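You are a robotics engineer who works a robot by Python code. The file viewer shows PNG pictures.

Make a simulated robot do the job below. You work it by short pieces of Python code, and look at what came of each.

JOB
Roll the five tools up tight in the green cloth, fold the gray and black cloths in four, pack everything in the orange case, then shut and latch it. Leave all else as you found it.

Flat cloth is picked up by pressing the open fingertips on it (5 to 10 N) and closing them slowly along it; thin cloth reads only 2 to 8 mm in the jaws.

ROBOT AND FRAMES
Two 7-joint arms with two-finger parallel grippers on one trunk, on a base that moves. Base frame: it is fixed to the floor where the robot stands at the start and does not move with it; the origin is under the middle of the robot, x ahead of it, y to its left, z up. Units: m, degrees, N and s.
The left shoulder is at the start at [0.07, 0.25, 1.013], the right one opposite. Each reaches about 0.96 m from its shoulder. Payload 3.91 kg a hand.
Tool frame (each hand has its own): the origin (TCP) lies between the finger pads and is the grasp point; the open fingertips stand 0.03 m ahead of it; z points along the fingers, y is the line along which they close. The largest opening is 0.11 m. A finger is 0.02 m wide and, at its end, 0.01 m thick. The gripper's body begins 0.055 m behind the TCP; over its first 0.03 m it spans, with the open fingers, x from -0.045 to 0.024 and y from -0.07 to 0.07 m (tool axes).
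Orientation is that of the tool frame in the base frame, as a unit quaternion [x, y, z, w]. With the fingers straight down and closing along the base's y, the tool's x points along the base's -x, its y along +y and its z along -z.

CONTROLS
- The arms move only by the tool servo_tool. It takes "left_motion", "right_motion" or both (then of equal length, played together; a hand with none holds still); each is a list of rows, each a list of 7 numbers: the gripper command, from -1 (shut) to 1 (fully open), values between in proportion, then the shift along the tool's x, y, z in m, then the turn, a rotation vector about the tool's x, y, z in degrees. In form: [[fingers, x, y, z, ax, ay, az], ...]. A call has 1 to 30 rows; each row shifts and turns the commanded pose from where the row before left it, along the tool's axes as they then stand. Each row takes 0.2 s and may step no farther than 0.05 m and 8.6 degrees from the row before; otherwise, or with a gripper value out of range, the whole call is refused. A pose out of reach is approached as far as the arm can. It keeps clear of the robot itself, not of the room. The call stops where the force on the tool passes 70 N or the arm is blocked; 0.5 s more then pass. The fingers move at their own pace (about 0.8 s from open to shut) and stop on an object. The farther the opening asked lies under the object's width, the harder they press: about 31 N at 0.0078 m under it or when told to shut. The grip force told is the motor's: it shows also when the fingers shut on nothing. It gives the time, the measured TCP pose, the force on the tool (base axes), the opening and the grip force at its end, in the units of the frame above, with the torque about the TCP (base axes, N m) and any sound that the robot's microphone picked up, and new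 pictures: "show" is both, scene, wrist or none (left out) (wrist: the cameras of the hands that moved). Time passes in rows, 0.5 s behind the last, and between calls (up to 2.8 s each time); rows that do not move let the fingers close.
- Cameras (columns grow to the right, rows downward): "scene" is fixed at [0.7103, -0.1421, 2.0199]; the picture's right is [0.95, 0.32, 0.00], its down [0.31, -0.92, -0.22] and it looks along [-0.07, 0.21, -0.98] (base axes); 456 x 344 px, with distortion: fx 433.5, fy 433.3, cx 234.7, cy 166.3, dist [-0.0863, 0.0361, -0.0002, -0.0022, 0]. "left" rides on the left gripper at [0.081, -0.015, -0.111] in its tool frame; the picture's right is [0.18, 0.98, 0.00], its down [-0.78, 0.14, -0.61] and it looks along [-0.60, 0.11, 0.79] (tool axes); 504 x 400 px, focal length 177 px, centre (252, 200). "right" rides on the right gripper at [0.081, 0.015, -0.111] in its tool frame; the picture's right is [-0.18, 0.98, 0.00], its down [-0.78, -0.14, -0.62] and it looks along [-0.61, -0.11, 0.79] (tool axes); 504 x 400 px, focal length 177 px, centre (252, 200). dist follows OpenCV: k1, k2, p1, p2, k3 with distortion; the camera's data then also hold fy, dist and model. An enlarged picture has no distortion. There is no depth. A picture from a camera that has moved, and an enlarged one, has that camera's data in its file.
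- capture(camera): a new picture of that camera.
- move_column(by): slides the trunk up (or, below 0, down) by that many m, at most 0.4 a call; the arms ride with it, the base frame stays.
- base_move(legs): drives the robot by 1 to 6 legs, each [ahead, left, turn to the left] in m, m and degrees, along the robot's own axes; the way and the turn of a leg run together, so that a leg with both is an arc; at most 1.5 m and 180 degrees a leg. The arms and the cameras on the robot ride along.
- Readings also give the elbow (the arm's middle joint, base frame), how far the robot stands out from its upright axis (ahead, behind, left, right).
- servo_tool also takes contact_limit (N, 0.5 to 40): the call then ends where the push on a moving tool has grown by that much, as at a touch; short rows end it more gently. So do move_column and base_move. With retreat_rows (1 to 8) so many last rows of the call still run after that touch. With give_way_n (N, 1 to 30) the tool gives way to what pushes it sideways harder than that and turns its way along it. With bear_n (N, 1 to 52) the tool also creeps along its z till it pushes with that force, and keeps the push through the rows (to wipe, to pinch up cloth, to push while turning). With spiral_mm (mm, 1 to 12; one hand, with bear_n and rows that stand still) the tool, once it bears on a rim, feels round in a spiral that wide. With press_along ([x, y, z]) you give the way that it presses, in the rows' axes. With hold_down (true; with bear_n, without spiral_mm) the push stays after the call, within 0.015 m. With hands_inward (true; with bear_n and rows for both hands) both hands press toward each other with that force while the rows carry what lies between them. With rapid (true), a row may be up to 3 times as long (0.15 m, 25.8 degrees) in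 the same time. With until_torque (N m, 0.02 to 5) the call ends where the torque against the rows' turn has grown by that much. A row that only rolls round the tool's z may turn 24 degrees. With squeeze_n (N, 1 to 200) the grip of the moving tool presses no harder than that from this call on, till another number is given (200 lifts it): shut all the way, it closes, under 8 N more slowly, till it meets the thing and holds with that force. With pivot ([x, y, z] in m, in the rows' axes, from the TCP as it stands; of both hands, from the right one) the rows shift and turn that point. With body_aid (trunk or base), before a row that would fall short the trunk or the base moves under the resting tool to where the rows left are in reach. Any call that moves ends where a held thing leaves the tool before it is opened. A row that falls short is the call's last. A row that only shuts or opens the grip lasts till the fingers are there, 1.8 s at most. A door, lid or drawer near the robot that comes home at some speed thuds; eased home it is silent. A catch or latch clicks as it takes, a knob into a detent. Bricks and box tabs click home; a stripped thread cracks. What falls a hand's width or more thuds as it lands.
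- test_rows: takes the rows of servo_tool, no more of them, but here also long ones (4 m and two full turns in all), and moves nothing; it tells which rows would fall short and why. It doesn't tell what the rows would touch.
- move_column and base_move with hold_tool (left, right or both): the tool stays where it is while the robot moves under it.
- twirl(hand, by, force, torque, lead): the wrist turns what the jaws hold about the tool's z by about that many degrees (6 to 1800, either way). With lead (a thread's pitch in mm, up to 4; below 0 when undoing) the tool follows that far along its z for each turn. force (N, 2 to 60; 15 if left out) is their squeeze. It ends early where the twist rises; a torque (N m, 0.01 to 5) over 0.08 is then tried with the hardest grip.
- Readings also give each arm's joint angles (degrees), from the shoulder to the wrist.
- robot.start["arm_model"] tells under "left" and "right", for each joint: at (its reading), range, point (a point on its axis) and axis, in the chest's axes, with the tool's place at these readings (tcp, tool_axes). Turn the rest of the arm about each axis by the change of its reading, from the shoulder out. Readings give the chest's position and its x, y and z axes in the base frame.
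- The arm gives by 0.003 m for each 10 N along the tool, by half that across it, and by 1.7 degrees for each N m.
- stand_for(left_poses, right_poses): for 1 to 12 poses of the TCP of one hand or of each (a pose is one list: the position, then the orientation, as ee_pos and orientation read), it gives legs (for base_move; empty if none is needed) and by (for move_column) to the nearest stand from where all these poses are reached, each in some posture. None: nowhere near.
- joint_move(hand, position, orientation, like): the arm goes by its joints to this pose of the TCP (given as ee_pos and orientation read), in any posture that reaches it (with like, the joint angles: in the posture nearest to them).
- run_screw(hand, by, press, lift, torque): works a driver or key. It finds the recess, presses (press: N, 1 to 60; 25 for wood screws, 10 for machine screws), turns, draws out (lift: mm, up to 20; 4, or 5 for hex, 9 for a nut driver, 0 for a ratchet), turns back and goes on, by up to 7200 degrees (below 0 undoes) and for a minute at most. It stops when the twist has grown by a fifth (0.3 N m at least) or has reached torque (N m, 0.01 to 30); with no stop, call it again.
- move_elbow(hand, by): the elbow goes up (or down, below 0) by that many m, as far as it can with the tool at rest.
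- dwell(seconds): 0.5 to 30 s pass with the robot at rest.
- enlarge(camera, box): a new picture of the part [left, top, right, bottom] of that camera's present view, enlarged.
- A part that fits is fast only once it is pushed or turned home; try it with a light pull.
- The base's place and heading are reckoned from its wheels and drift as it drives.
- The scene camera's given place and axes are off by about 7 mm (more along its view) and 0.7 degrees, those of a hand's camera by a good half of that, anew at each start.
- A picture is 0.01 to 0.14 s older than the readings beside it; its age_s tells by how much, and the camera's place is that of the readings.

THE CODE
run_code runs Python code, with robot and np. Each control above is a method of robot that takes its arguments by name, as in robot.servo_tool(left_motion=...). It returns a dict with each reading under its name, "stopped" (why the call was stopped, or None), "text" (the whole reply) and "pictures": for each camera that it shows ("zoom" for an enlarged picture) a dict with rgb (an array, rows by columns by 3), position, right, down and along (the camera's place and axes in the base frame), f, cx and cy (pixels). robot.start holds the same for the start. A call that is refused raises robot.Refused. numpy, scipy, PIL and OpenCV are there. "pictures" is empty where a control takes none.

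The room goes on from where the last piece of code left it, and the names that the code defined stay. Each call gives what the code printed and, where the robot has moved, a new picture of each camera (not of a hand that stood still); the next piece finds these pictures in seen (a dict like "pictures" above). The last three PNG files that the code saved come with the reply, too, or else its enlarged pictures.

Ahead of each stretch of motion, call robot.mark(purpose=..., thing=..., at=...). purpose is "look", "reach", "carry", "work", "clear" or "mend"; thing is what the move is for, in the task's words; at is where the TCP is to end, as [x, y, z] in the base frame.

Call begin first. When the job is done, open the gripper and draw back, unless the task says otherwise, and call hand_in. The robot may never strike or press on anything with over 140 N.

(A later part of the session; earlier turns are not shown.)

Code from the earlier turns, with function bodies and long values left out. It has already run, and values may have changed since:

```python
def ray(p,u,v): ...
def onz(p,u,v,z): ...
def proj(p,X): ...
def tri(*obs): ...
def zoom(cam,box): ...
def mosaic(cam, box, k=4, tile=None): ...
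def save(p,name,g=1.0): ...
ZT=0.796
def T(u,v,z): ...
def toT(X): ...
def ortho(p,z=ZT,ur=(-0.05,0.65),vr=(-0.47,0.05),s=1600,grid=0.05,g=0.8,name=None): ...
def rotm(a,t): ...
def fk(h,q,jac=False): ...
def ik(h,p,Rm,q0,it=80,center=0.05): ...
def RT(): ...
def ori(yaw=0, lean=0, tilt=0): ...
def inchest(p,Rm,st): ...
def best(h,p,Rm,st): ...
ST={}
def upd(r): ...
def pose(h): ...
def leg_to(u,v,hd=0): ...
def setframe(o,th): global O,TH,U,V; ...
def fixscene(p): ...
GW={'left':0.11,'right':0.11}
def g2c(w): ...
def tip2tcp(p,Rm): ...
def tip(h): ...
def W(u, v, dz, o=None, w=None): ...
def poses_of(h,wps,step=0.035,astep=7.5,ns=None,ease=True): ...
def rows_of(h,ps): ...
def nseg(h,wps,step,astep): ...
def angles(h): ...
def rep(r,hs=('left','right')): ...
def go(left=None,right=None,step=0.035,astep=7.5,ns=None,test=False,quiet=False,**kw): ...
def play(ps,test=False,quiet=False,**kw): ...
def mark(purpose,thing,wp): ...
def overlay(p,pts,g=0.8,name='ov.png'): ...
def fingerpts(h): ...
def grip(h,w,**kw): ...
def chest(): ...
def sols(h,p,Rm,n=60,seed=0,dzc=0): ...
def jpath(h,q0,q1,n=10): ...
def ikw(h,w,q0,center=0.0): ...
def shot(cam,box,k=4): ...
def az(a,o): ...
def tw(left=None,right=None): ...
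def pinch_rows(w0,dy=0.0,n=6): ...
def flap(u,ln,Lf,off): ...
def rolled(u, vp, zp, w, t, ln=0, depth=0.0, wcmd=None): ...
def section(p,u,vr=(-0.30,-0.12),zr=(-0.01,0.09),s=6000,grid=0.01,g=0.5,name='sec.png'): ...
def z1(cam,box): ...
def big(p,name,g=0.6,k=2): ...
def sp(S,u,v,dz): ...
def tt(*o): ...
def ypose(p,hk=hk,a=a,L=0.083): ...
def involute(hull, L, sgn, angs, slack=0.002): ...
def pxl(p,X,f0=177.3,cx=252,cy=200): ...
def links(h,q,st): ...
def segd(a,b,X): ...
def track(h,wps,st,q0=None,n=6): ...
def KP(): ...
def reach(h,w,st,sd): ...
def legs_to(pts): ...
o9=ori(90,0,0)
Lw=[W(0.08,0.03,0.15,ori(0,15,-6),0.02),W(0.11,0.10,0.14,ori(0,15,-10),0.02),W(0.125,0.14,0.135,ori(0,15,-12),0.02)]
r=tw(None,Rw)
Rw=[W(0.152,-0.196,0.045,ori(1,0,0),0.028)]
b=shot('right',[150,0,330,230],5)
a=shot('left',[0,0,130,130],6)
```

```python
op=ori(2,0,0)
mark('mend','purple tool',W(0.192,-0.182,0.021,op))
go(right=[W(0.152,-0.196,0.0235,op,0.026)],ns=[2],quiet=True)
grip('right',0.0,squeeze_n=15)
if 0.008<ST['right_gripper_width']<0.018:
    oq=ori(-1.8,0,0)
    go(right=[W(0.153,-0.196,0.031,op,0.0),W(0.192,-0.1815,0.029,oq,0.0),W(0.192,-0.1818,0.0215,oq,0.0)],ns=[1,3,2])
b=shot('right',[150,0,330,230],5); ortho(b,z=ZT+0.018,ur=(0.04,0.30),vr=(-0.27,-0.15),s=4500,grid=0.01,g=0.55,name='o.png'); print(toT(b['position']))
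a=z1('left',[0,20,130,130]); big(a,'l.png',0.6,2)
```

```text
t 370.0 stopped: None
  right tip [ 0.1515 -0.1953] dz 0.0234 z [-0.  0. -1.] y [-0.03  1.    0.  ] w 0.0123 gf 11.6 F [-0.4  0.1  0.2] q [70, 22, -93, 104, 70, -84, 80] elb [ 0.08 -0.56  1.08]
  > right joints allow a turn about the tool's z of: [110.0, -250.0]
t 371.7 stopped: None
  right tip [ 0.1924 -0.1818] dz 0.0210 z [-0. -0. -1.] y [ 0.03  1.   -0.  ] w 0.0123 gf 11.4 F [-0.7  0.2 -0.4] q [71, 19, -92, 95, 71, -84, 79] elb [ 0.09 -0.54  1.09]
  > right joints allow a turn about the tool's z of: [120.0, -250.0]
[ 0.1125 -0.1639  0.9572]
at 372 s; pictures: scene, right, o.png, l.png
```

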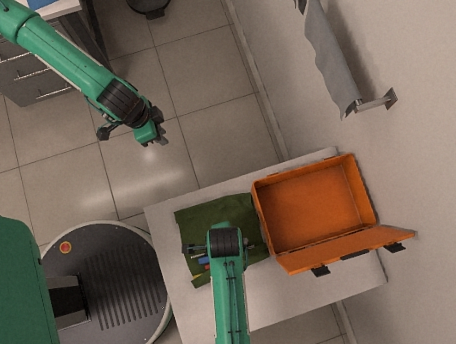

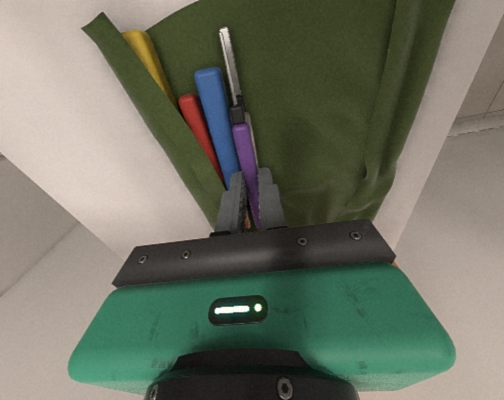

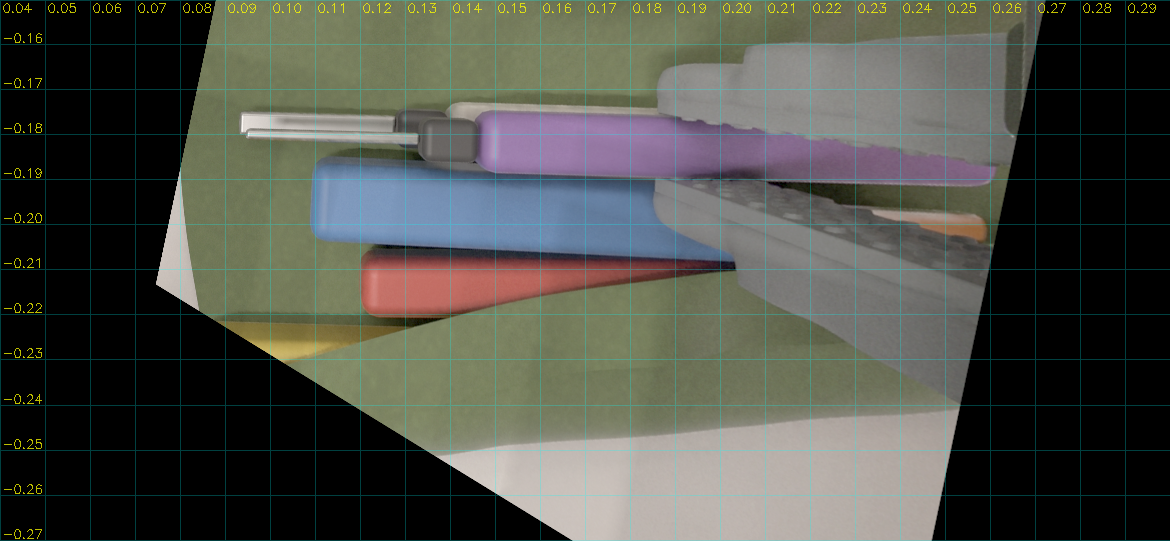

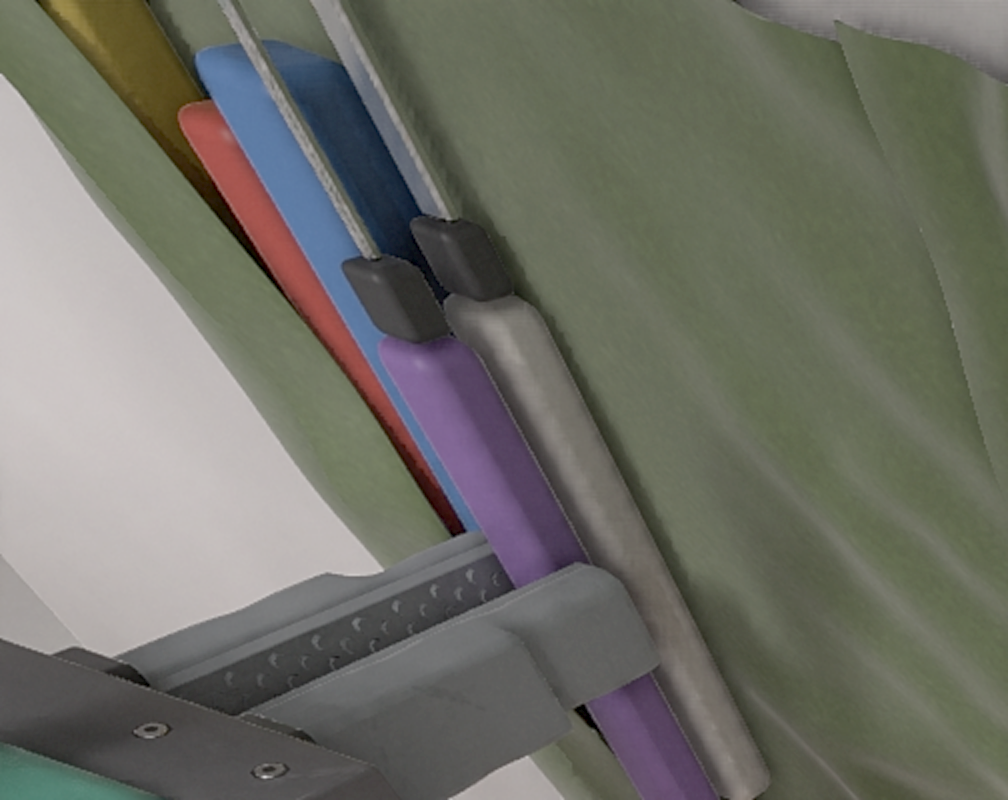

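```python
go(right=[W(0.192,-0.1818,0.0192,oq,0.0)],ns=[1],quiet=True)
oy=ori(-1.5,0,0)
Rw=[W(0.192,-0.1818,0.0195,oq,0.02),W(0.192,-0.1818,0.0195,oq,0.022),W(0.188,-0.183,0.042,oq,0.024),W(0.11,-0.205,0.045,oy,0.026),W(0.093,-0.210,0.0225,oy,0.026),W(0.093,-0.2325,0.0205,oy,0.026)]
mark('mend','yellow tool',W(0.093,-0.2325,0.007,oy))
go(right=Rw,ns=[1,1,2,3,2,3])
b=shot('right',[150,70,330,240],5); save(b,'r.png',0.6); ortho(b,z=ZT+0.016,ur=(0.04,0.30),vr=(-0.29,-0.15),s=4500,grid=0.01,g=0.55,name='o.png'); print(toT(b['position']))
```

```text
t 375.2 stopped: None
  right tip [ 0.0932 -0.2326] dz 0.0205 z [ 0.  0. -1.] y [0.03 1.   0.  ] w 0.0264 gf 0.1 F [-0.2  0.4  0.3] q [68, 29, -94, 115, 66, -85, 89] elb [ 0.06 -0.6   1.08]
  > right joints allow a turn about the tool's z of: [100.0, -270.0]
[ 0.0133 -0.2152  0.957 ]
at 375 s; pictures: scene, right, r.png, o.png
```

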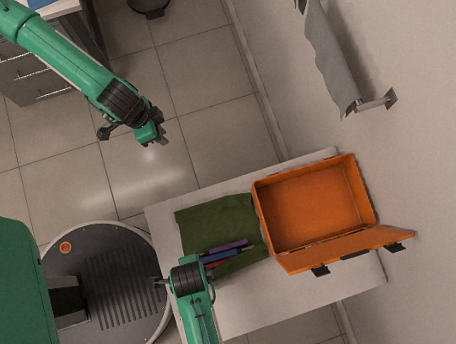

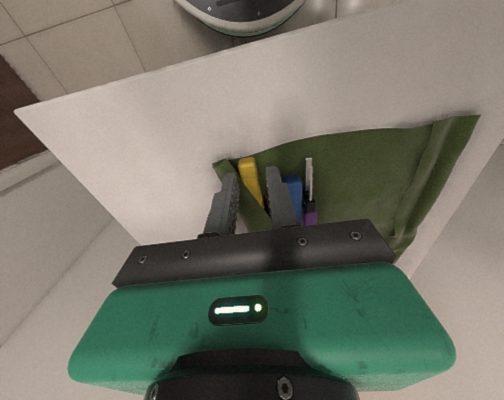

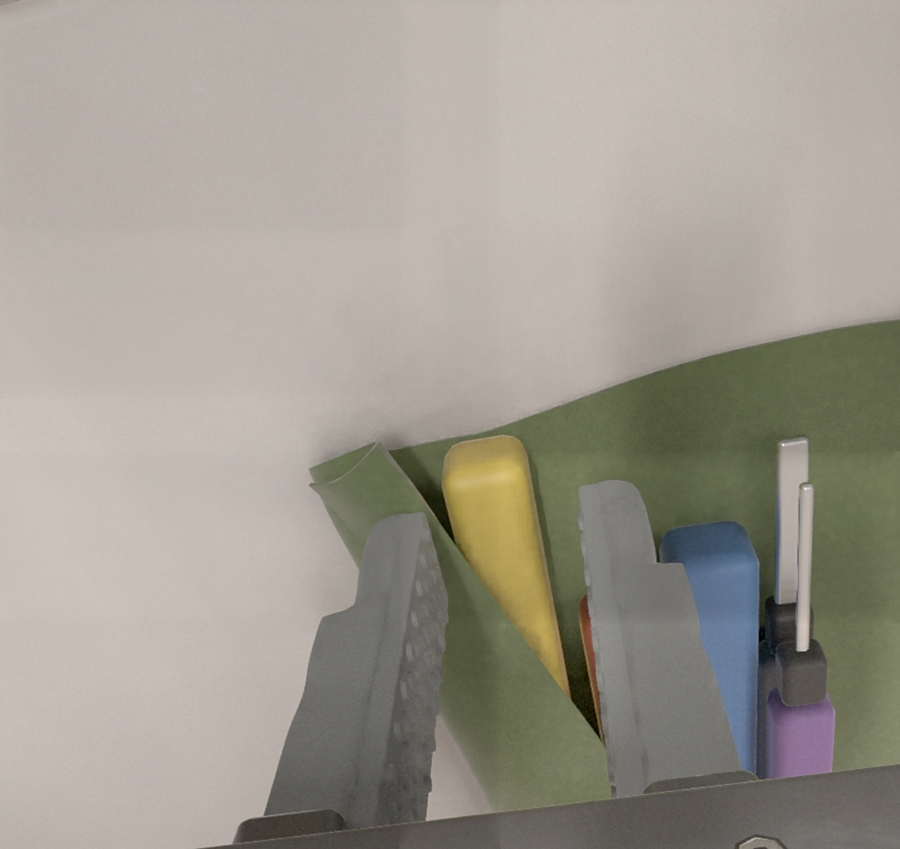

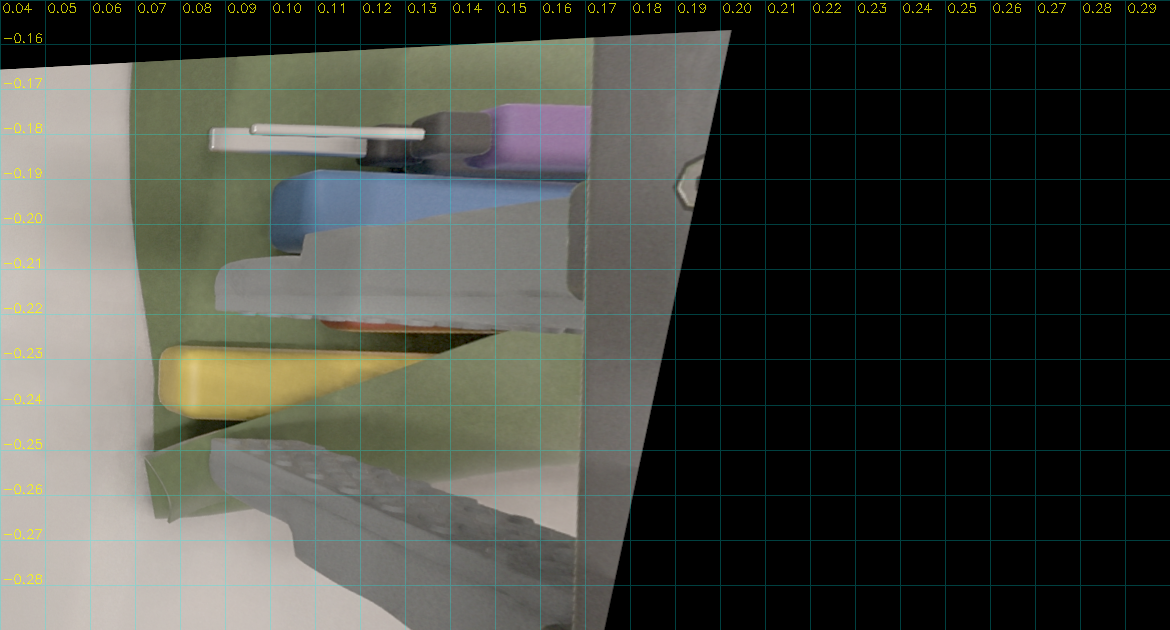

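```python
go(right=[W(0.090,-0.2335,0.013,oy,0.023),W(0.090,-0.2365,0.008,oy,0.028)],ns=[2,2],quiet=True)
go(right=[W(0.090,-0.235,0.008,oy,0.018)],ns=[1],quiet=True)
grip('right',0.0,squeeze_n=25)
b=z1('right',[190,120,320,220]); big(b,'r0.png',0.6,2)
if 0.011<ST['right_gripper_width']<0.021:
    go(right=[W(0.090,-0.238,0.03,oy,0.0)],ns=[3])
b=z1('right',[190,120,320,220]); big(b,'r.png',0.6,2)
a=z1('left',[0,0,130,130]); big(a,'l.png',0.6,2)
```

```text
t 378.2 stopped: None
  right tip [ 0.09   -0.2352] dz 0.0079 z [ 0.   -0.01 -1.  ] y [ 0.02  1.   -0.01] w 0.0171 gf 21.3 F [-0.2  0.4  1.7] q [68, 29, -96, 115, 65, -84, 89] elb [ 0.06 -0.6   1.07]
  > right joints allow a turn about the tool's z of: [100.0, -270.0]
t 379.3 stopped: None
  right tip [ 0.0898 -0.238 ] dz 0.0298 z [-0.    0.01 -1.  ] y [0.03 1.   0.01] w 0.0171 gf 21.5 F [-0.4  0.4 -0.7] q [69, 30, -94, 117, 67, -85, 90] elb [ 0.06 -0.61  1.08]
  > right joints allow a turn about the tool's z of: [100.0, -270.0]
at 380 s; pictures: scene, right, r0.png, r.png, l.png
```

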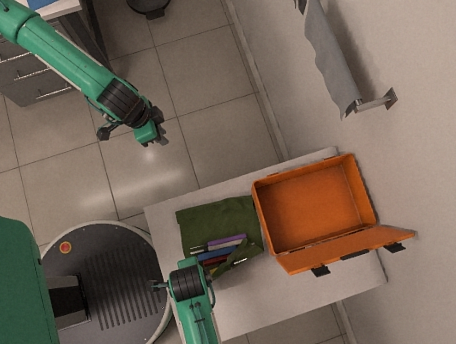

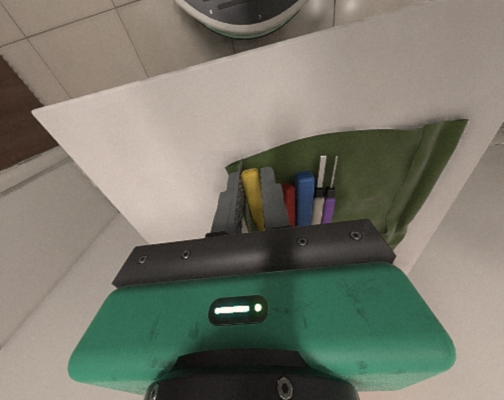

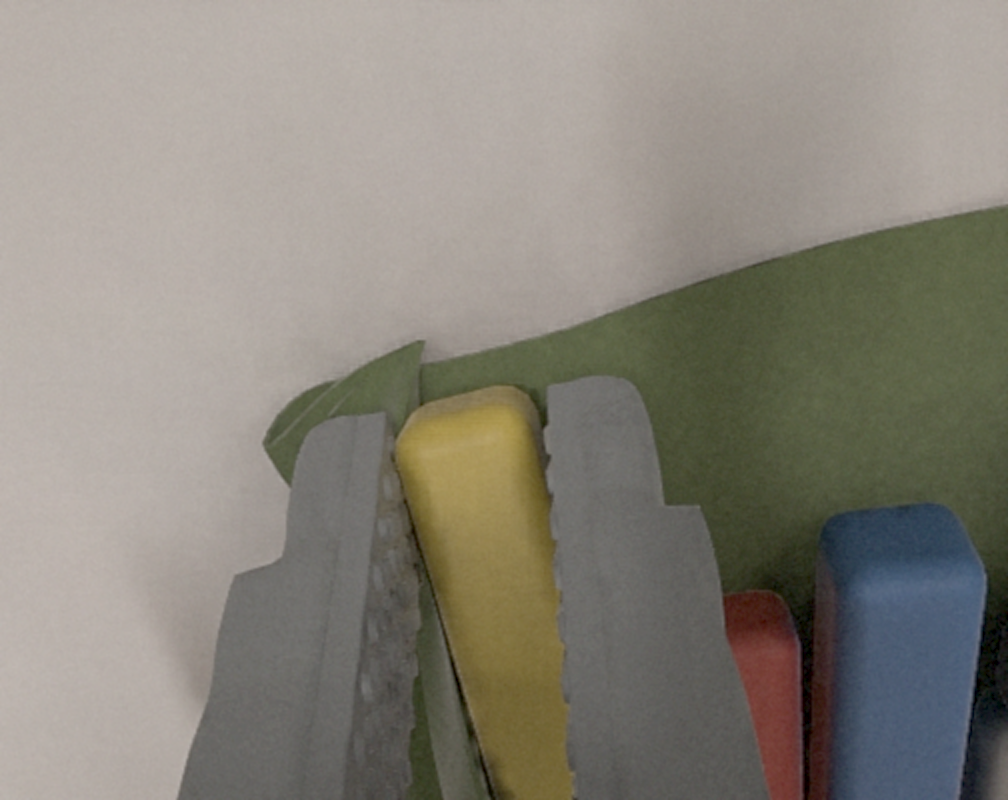

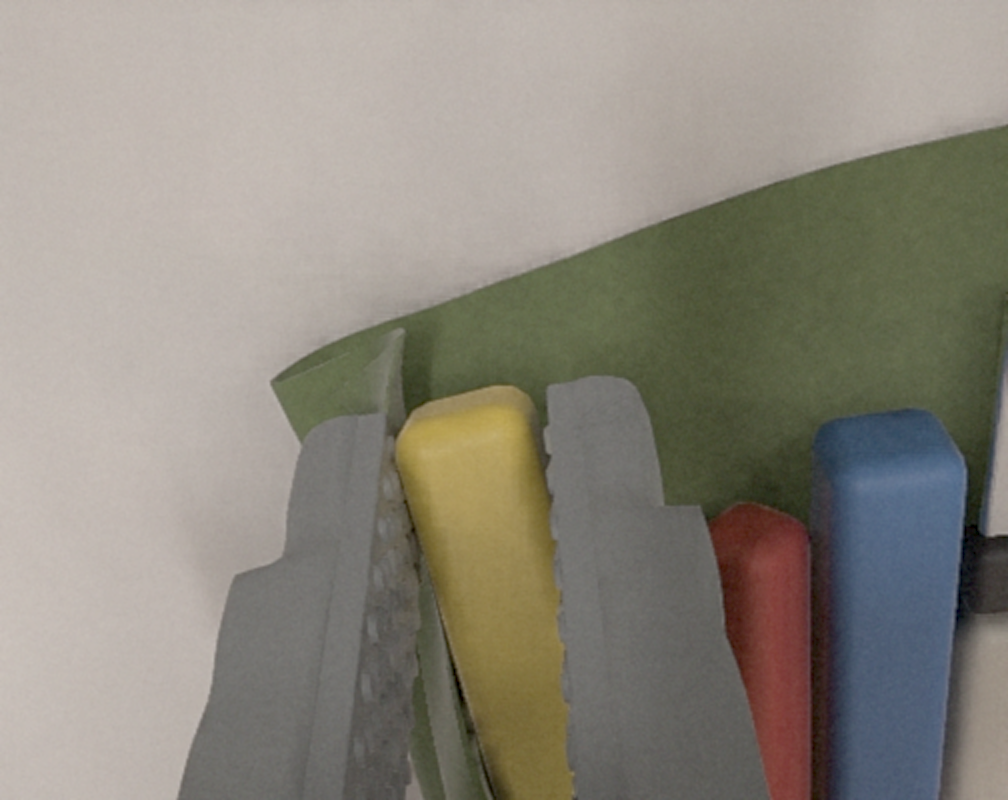

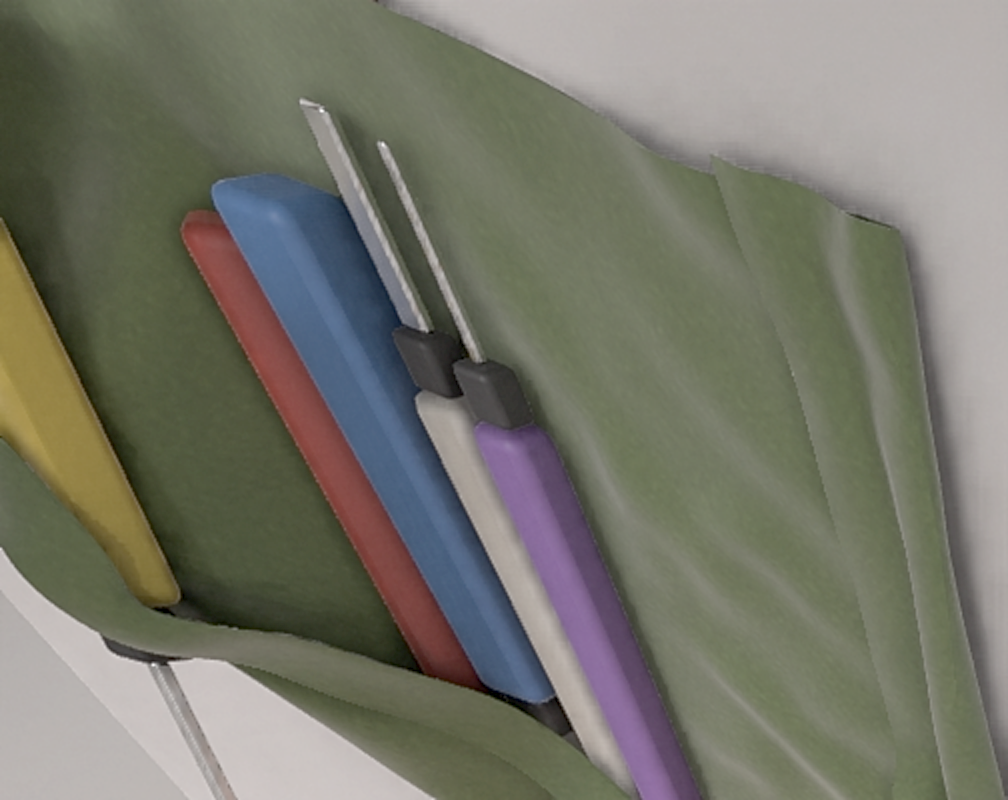

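```python
c=z1('scene',[195,225,275,290]); big(c,'s.png',0.55,2)
a=z1('left',[0,70,90,150]); big(a,'l.png',0.55,2)
b=z1('right',[215,160,300,240]); big(b,'r.png',0.55,2)
```

```text
at 380 s; pictures: s.png, l.png, r.png
```

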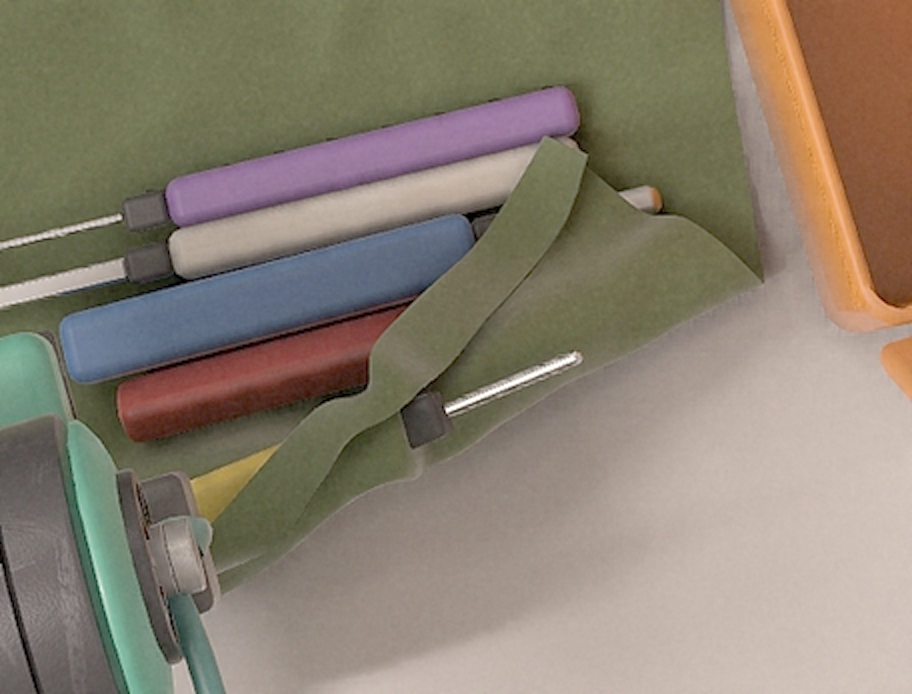

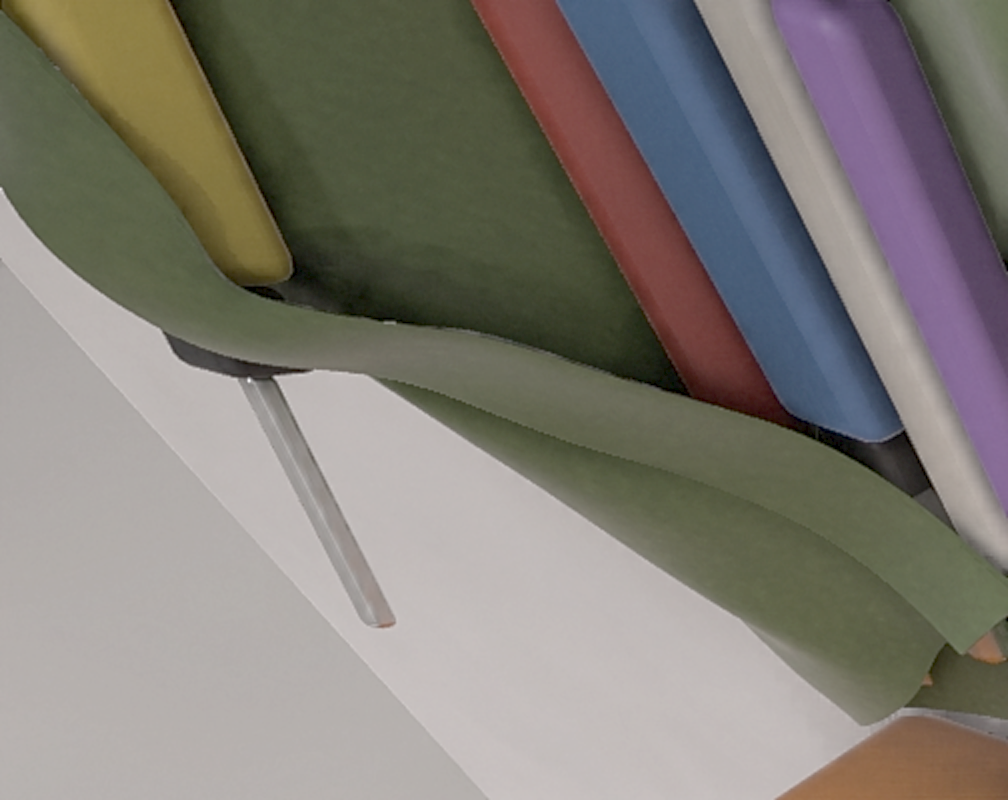

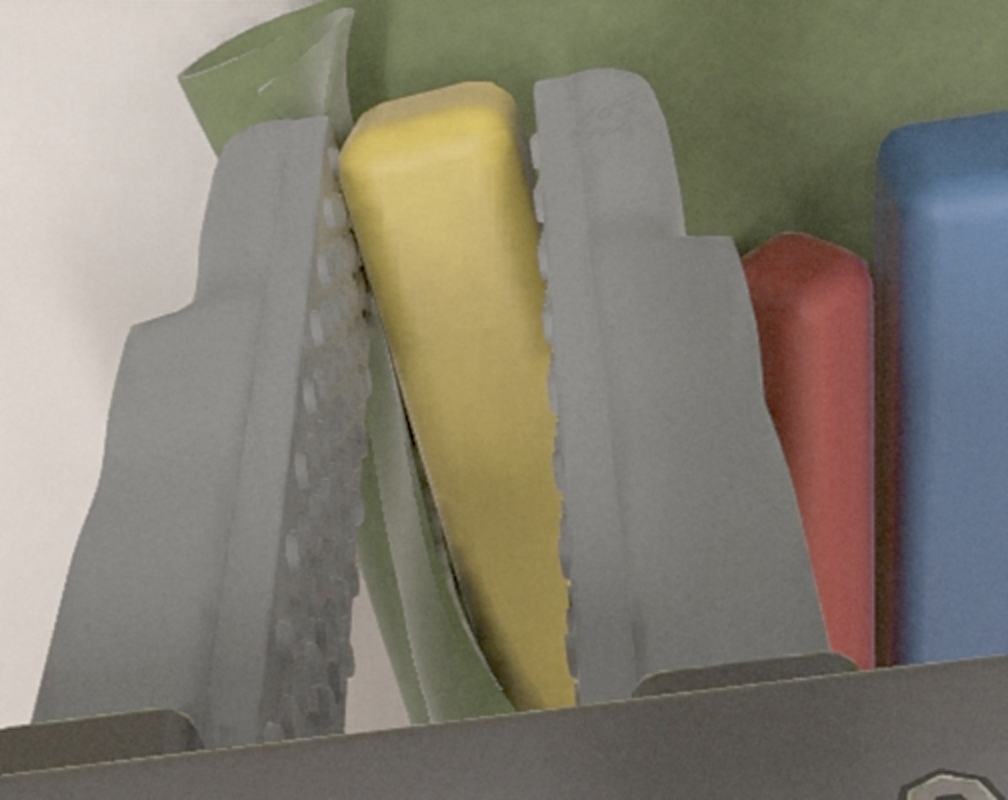

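```python
Rw=[W(0.092,-0.252,0.030,ori(-1.5,0,22),0.0),W(0.094,-0.266,0.021,ori(0,0,52),0.0),W(0.094,-0.266,0.023,ori(0,0,52),0.025),W(0.094,-0.266,0.023,ori(0,0,52),0.026),W(0.094,-0.305,0.028,ori(0,0,50),0.026),W(0.12,-0.32,0.07,ori(0,0,30),0.03),W(0.17,-0.30,0.09,ori(0,0,15),0.03)]
r=tw(None,Rw)
if 'every row' in r['text']:
    mark('mend','yellow tool',Rw[1])
    go(right=Rw,ns=[4,5,1,1,4,3,3])
    b=shot('right',[200,0,400,240],5); save(b,'r.png',0.6)
    c=shot('scene',[165,200,290,310],6); save(c,'s.png',0.6)
    ortho(b,z=ZT+0.008,ur=(0.04,0.31),vr=(-0.33,-0.14),s=4000,grid=0.01,g=0.55,name='o.png'); print(toT(b['position']))
```

```text
every row is in reach
t 384.6 stopped: None
  right tip [ 0.1702 -0.3001] dz 0.0903 z [ 0.    0.26 -0.97] y [0.01 0.97 0.26] w 0.0309 gf 0.0 F [-0.4  0.5  0.3] q [73, 45, -86, 113, 81, -73, 67] elb [ 0.01 -0.69  1.13]
  > right joints allow a turn about the tool's z of: [100.0, -240.0]
[ 0.0901 -0.3211  1.0259]
at 385 s; pictures: scene, right, r.png, s.png, o.png
```

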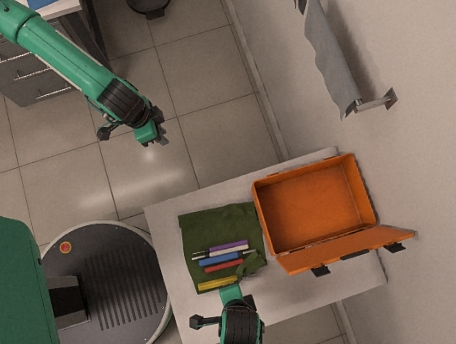

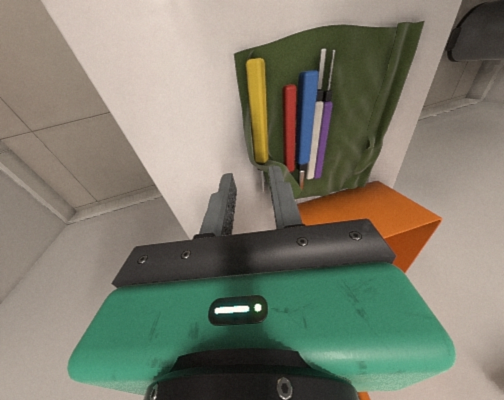

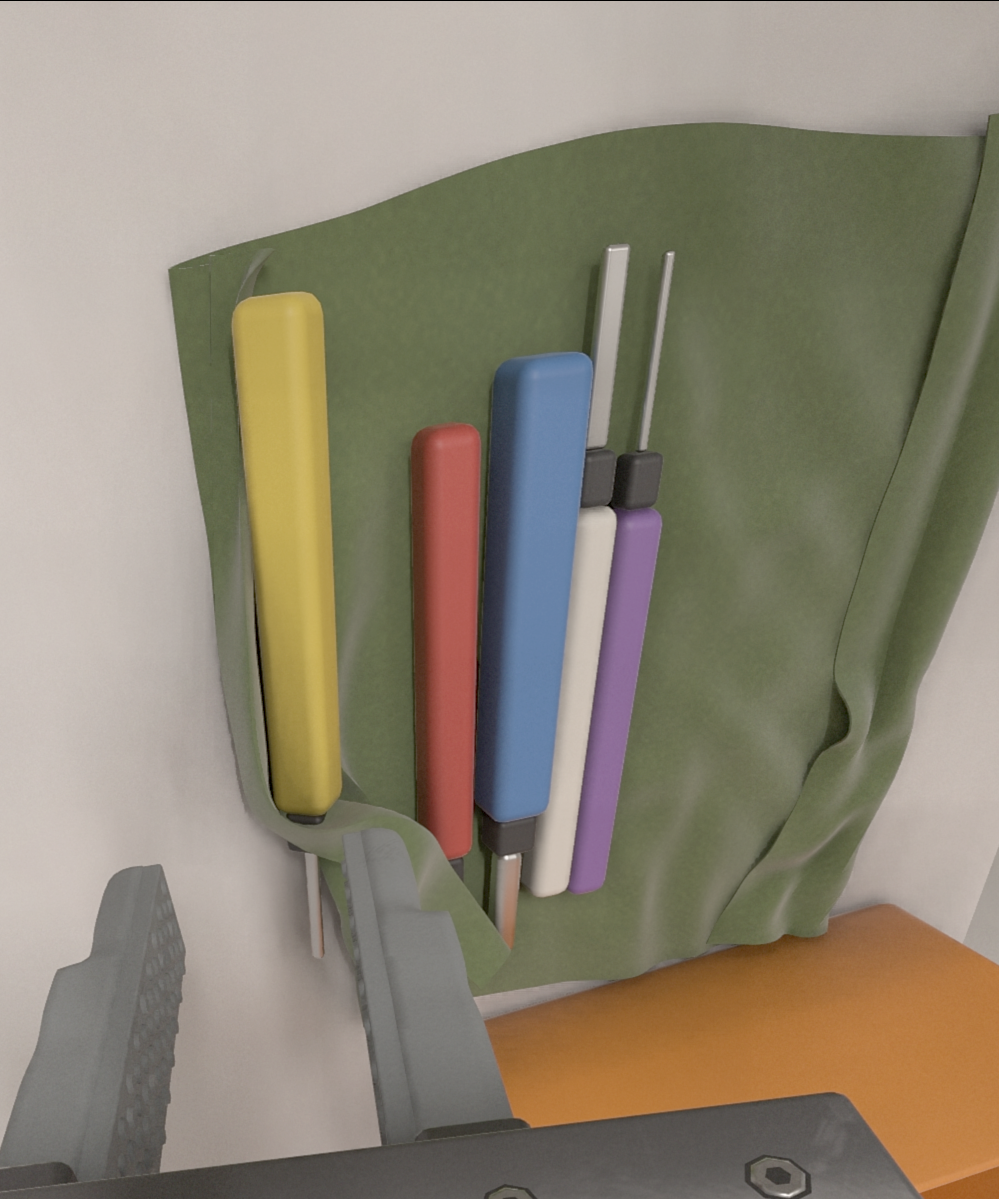

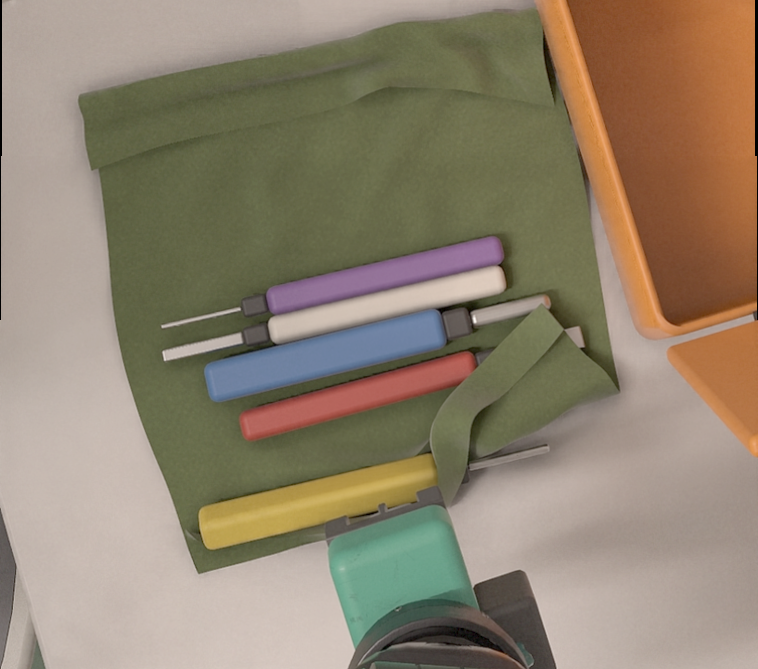

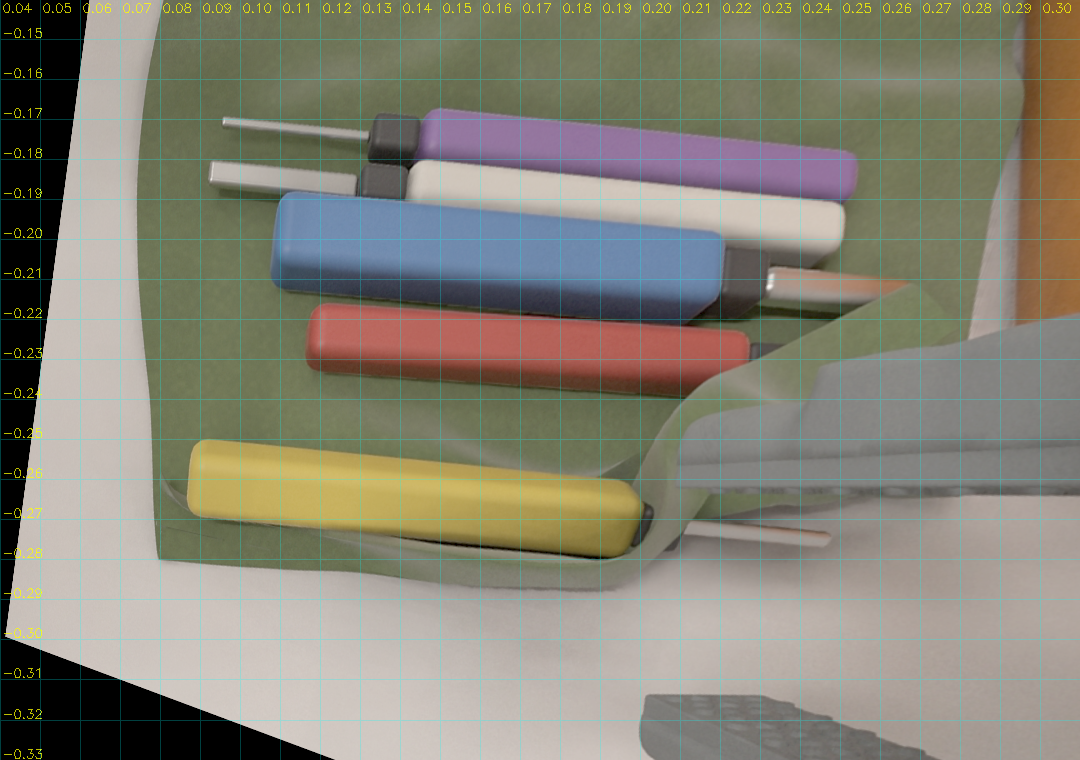

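```python
ortho(c,z=ZT+0.006,ur=(0.04,0.31),vr=(-0.31,-0.14),s=4000,grid=0.01,g=0.55,name='s.png')
```

```text
at 385 s; pictures: s.png
```

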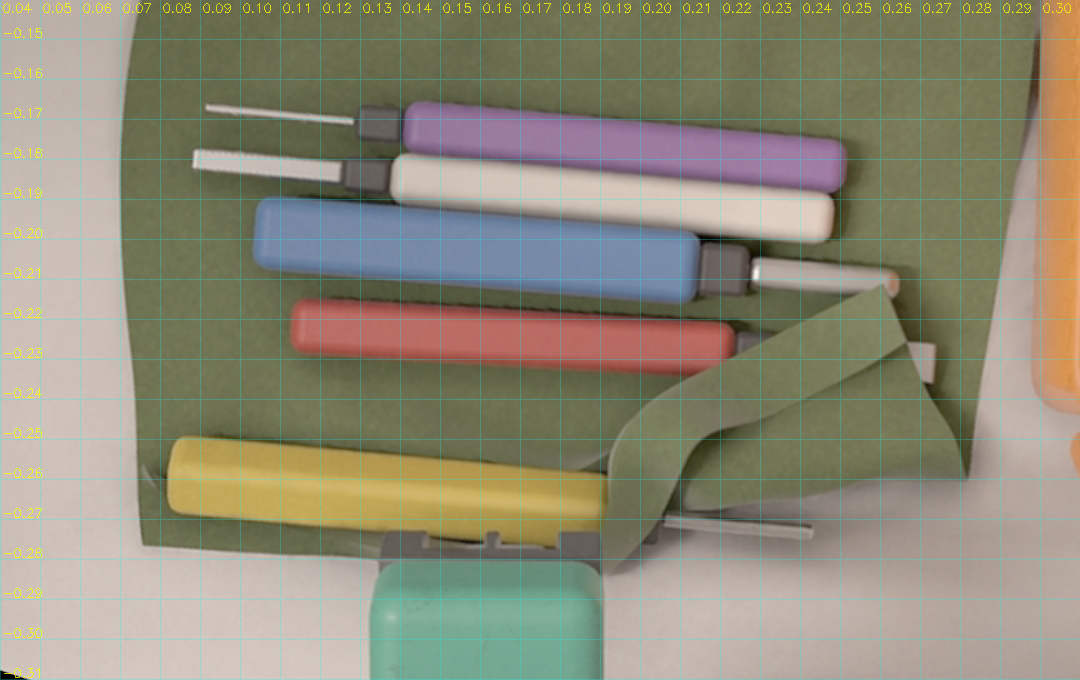

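```python
oR=ori(0,8,0); oL=ori(-5,15,0)
Rw=[W(0.245,-0.275,0.06,ori(0,6,5),0.01),W(0.258,-0.254,0.03,oR,0.0),W(0.258,-0.254,0.012,oR,0.0)]
Lw=[W(0.10,-0.03,0.12,ori(0,15,-5),0.028),W(0.098,-0.20,0.08,ori(-3,15,0),0.028),W(0.10,-0.262,0.05,oL,0.028)]
r=tw(Lw,Rw)
if 'every row' in r['text']:
    mark('mend','yellow tool',Lw[-1])
    go(left=Lw,right=Rw,ns=[5,5,3])
    a=shot('left',[180,90,340,230],6); save(a,'l.png',0.6)
    ortho(a,z=ZT+0.0205,ur=(0.04,0.22),vr=(-0.31,-0.16),s=5000,grid=0.01,g=0.55,name='o.png'); print(toT(a['position']))
    b=z1('right',[180,60,330,220]); big(b,'r.png',0.6,2)
```

```text
every row is in reach
t 388.2 stopped: None
  left tip [ 0.1011 -0.2619] dz 0.0494 z [ 0.25  0.   -0.97] y [0.08 1.   0.02] w 0.0291 gf 0.1 F [-0.6 -0.1 -0.2] q [78, 5, -103, 108, -120, 85, -77] elb [0.12 0.09 1.13]
  right tip [ 0.2588 -0.2546] dz 0.0122 z [ 0.14  0.01 -0.99] y [-0.    1.    0.01] w 0.0 gf 18.5 F [-0.3  0.1  0.1] q [72, 27, -94, 94, 65, -76, 70] elb [ 0.07 -0.59  1.1 ]
  > left joints allow a turn about the tool's z of: [100.0, -280.0]
  > right joints allow a turn about the tool's z of: [130.0, -250.0]
[-0.0139 -0.2711  0.9599]
at 388 s; pictures: scene, right, left, l.png, o.png, r.png
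```

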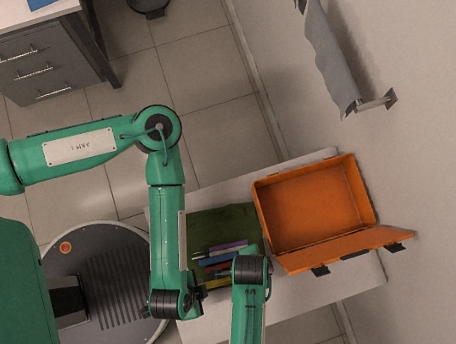

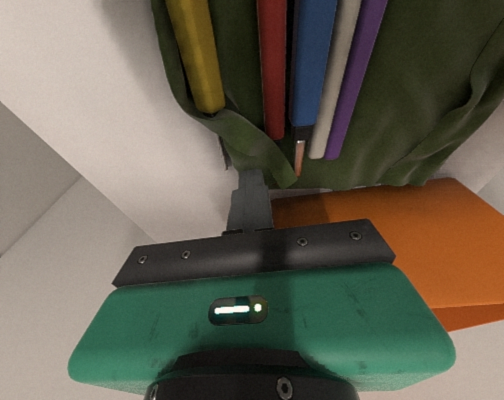

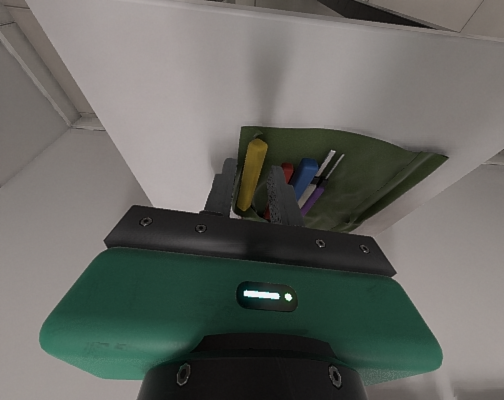

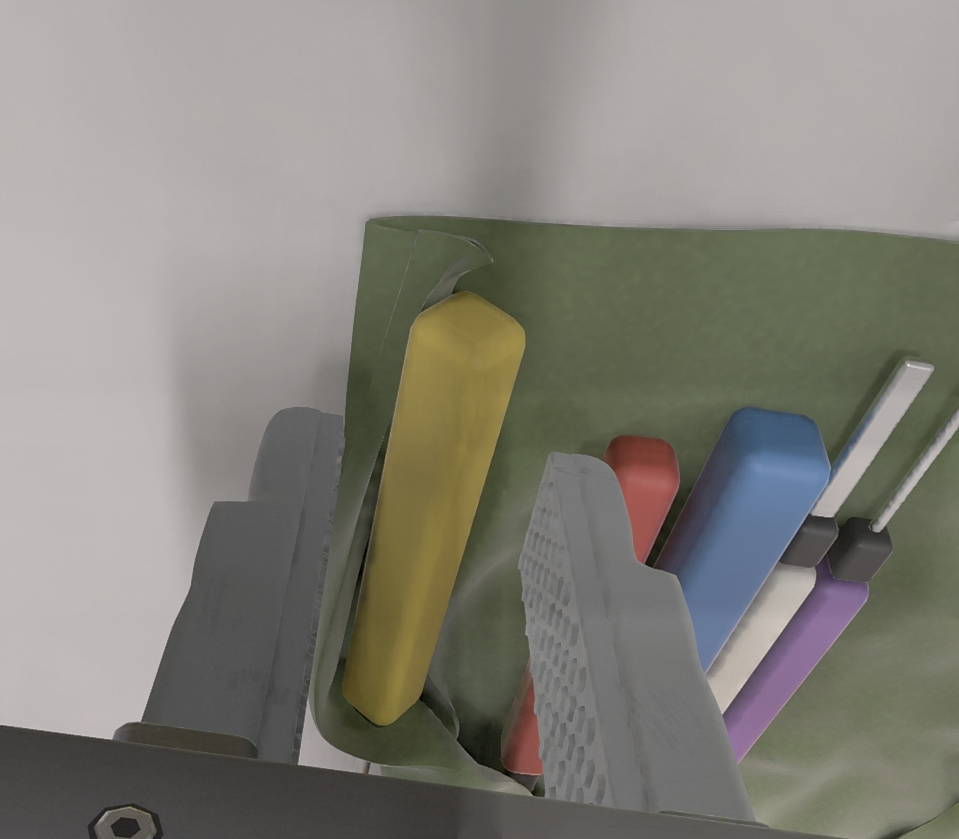

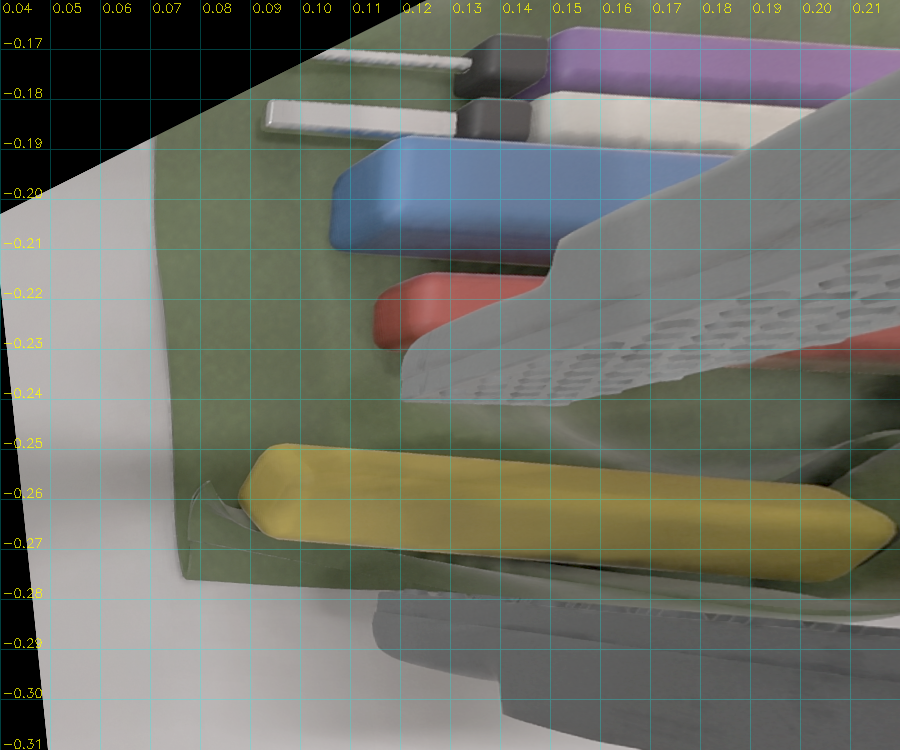

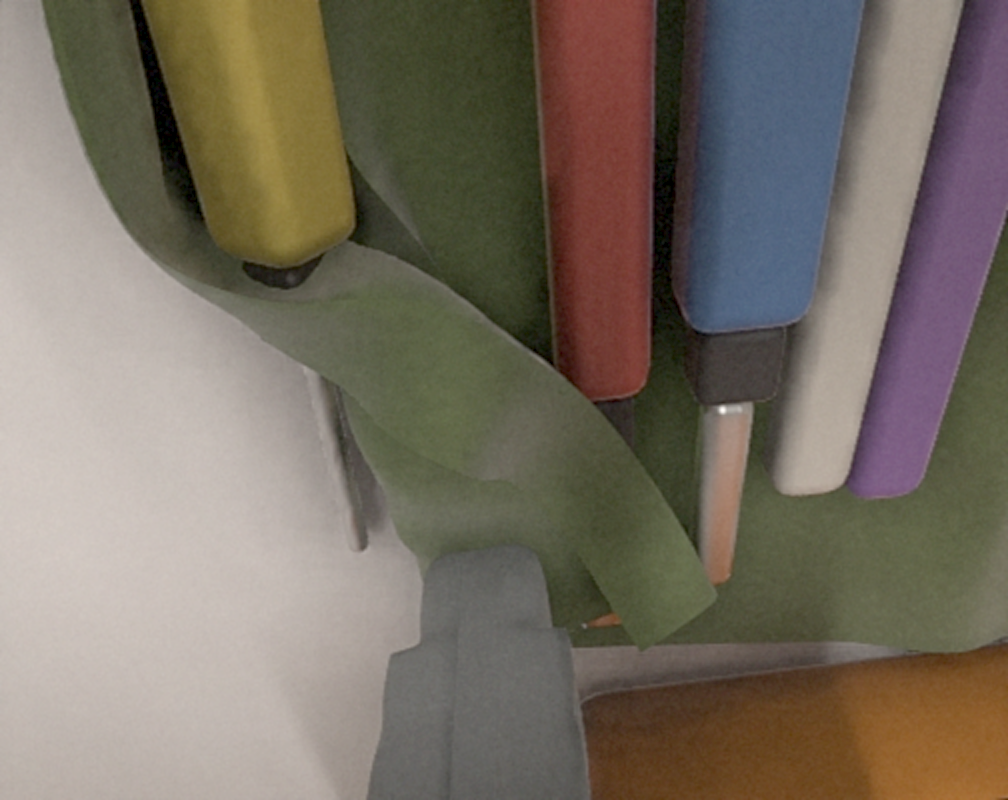

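```python
mark('mend','yellow tool',W(0.104,-0.2595,0.017,oL))
go(left=[W(0.104,-0.2595,0.017,oL,0.029)],ns=[3],quiet=True)
grip('left',0.0,squeeze_n=200)
r=upd(robot.servo_tool(right_motion=[[-1,0,0,0.006,0,0,0]]+[[-1,0,0,0,0,0,0]]*4,bear_n=25,hold_down=True)); rep(r,['right'])
t=tip('left'); 
r=go(left=[W(t[0]-0.022,t[1]+0.002,t[2]-ZT+0.004,oL,0.0)],ns=[8],contact_limit=22)
rep(r,['right'])
b=z1('right',[170,40,330,200]); big(b,'r.png',0.6,2)
a=z1('left',[200,120,320,230]); big(a,'l.png',0.6,2)
```

```text
t 389.7 stopped: None
  left tip [ 0.1041 -0.2597] dz 0.0174 z [ 0.26  0.   -0.97] y [0.09 1.   0.03] w 0.021 gf 31.6 F [-0.8 -0.1 -0.2] q [76, 5, -106, 106, -124, 82, -78] elb [0.12 0.09 1.11]
  > left joints allow a turn about the tool's z of: [110.0, -290.0]
t 391.0 stopped: None
  right tip [ 0.2609 -0.2534] dz 0.0024 z [ 0.14  0.   -0.99] y [-0.  1.  0.] w 0.0 gf 18.6 F [-4.5 -2.  24.3] q [72, 26, -94, 92, 65, -76, 69] elb [ 0.07 -0.58  1.09]
  > right joints allow a turn about the tool's z of: [130.0, -240.0]
t 393.6 stopped: None
  left tip [ 0.0819 -0.2571] dz 0.0215 z [ 0.26 -0.   -0.97] y [0.08 1.   0.02] w 0.021 gf 31.2 F [-0.5 -0.  -0.7] q [76, 6, -106, 109, -124, 83, -75] elb [0.12 0.09 1.11]
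  > left joints allow a turn about the tool's z of: [110.0, -280.0]
t 393.6 stopped: None
  right tip [ 0.2611 -0.2532] dz 0.0025 z [ 0.14  0.   -0.99] y [-0.  1.  0.] w 0.0 gf 18.1 F [-4.  -1.9 23.5] q [72, 26, -94, 92, 65, -76, 69] elb [ 0.07 -0.58  1.09]
  > left joints allow a turn about the tool's z of: [110.0, -280.0]
at 394 s; pictures: scene, right, left, r.png, l.png
```

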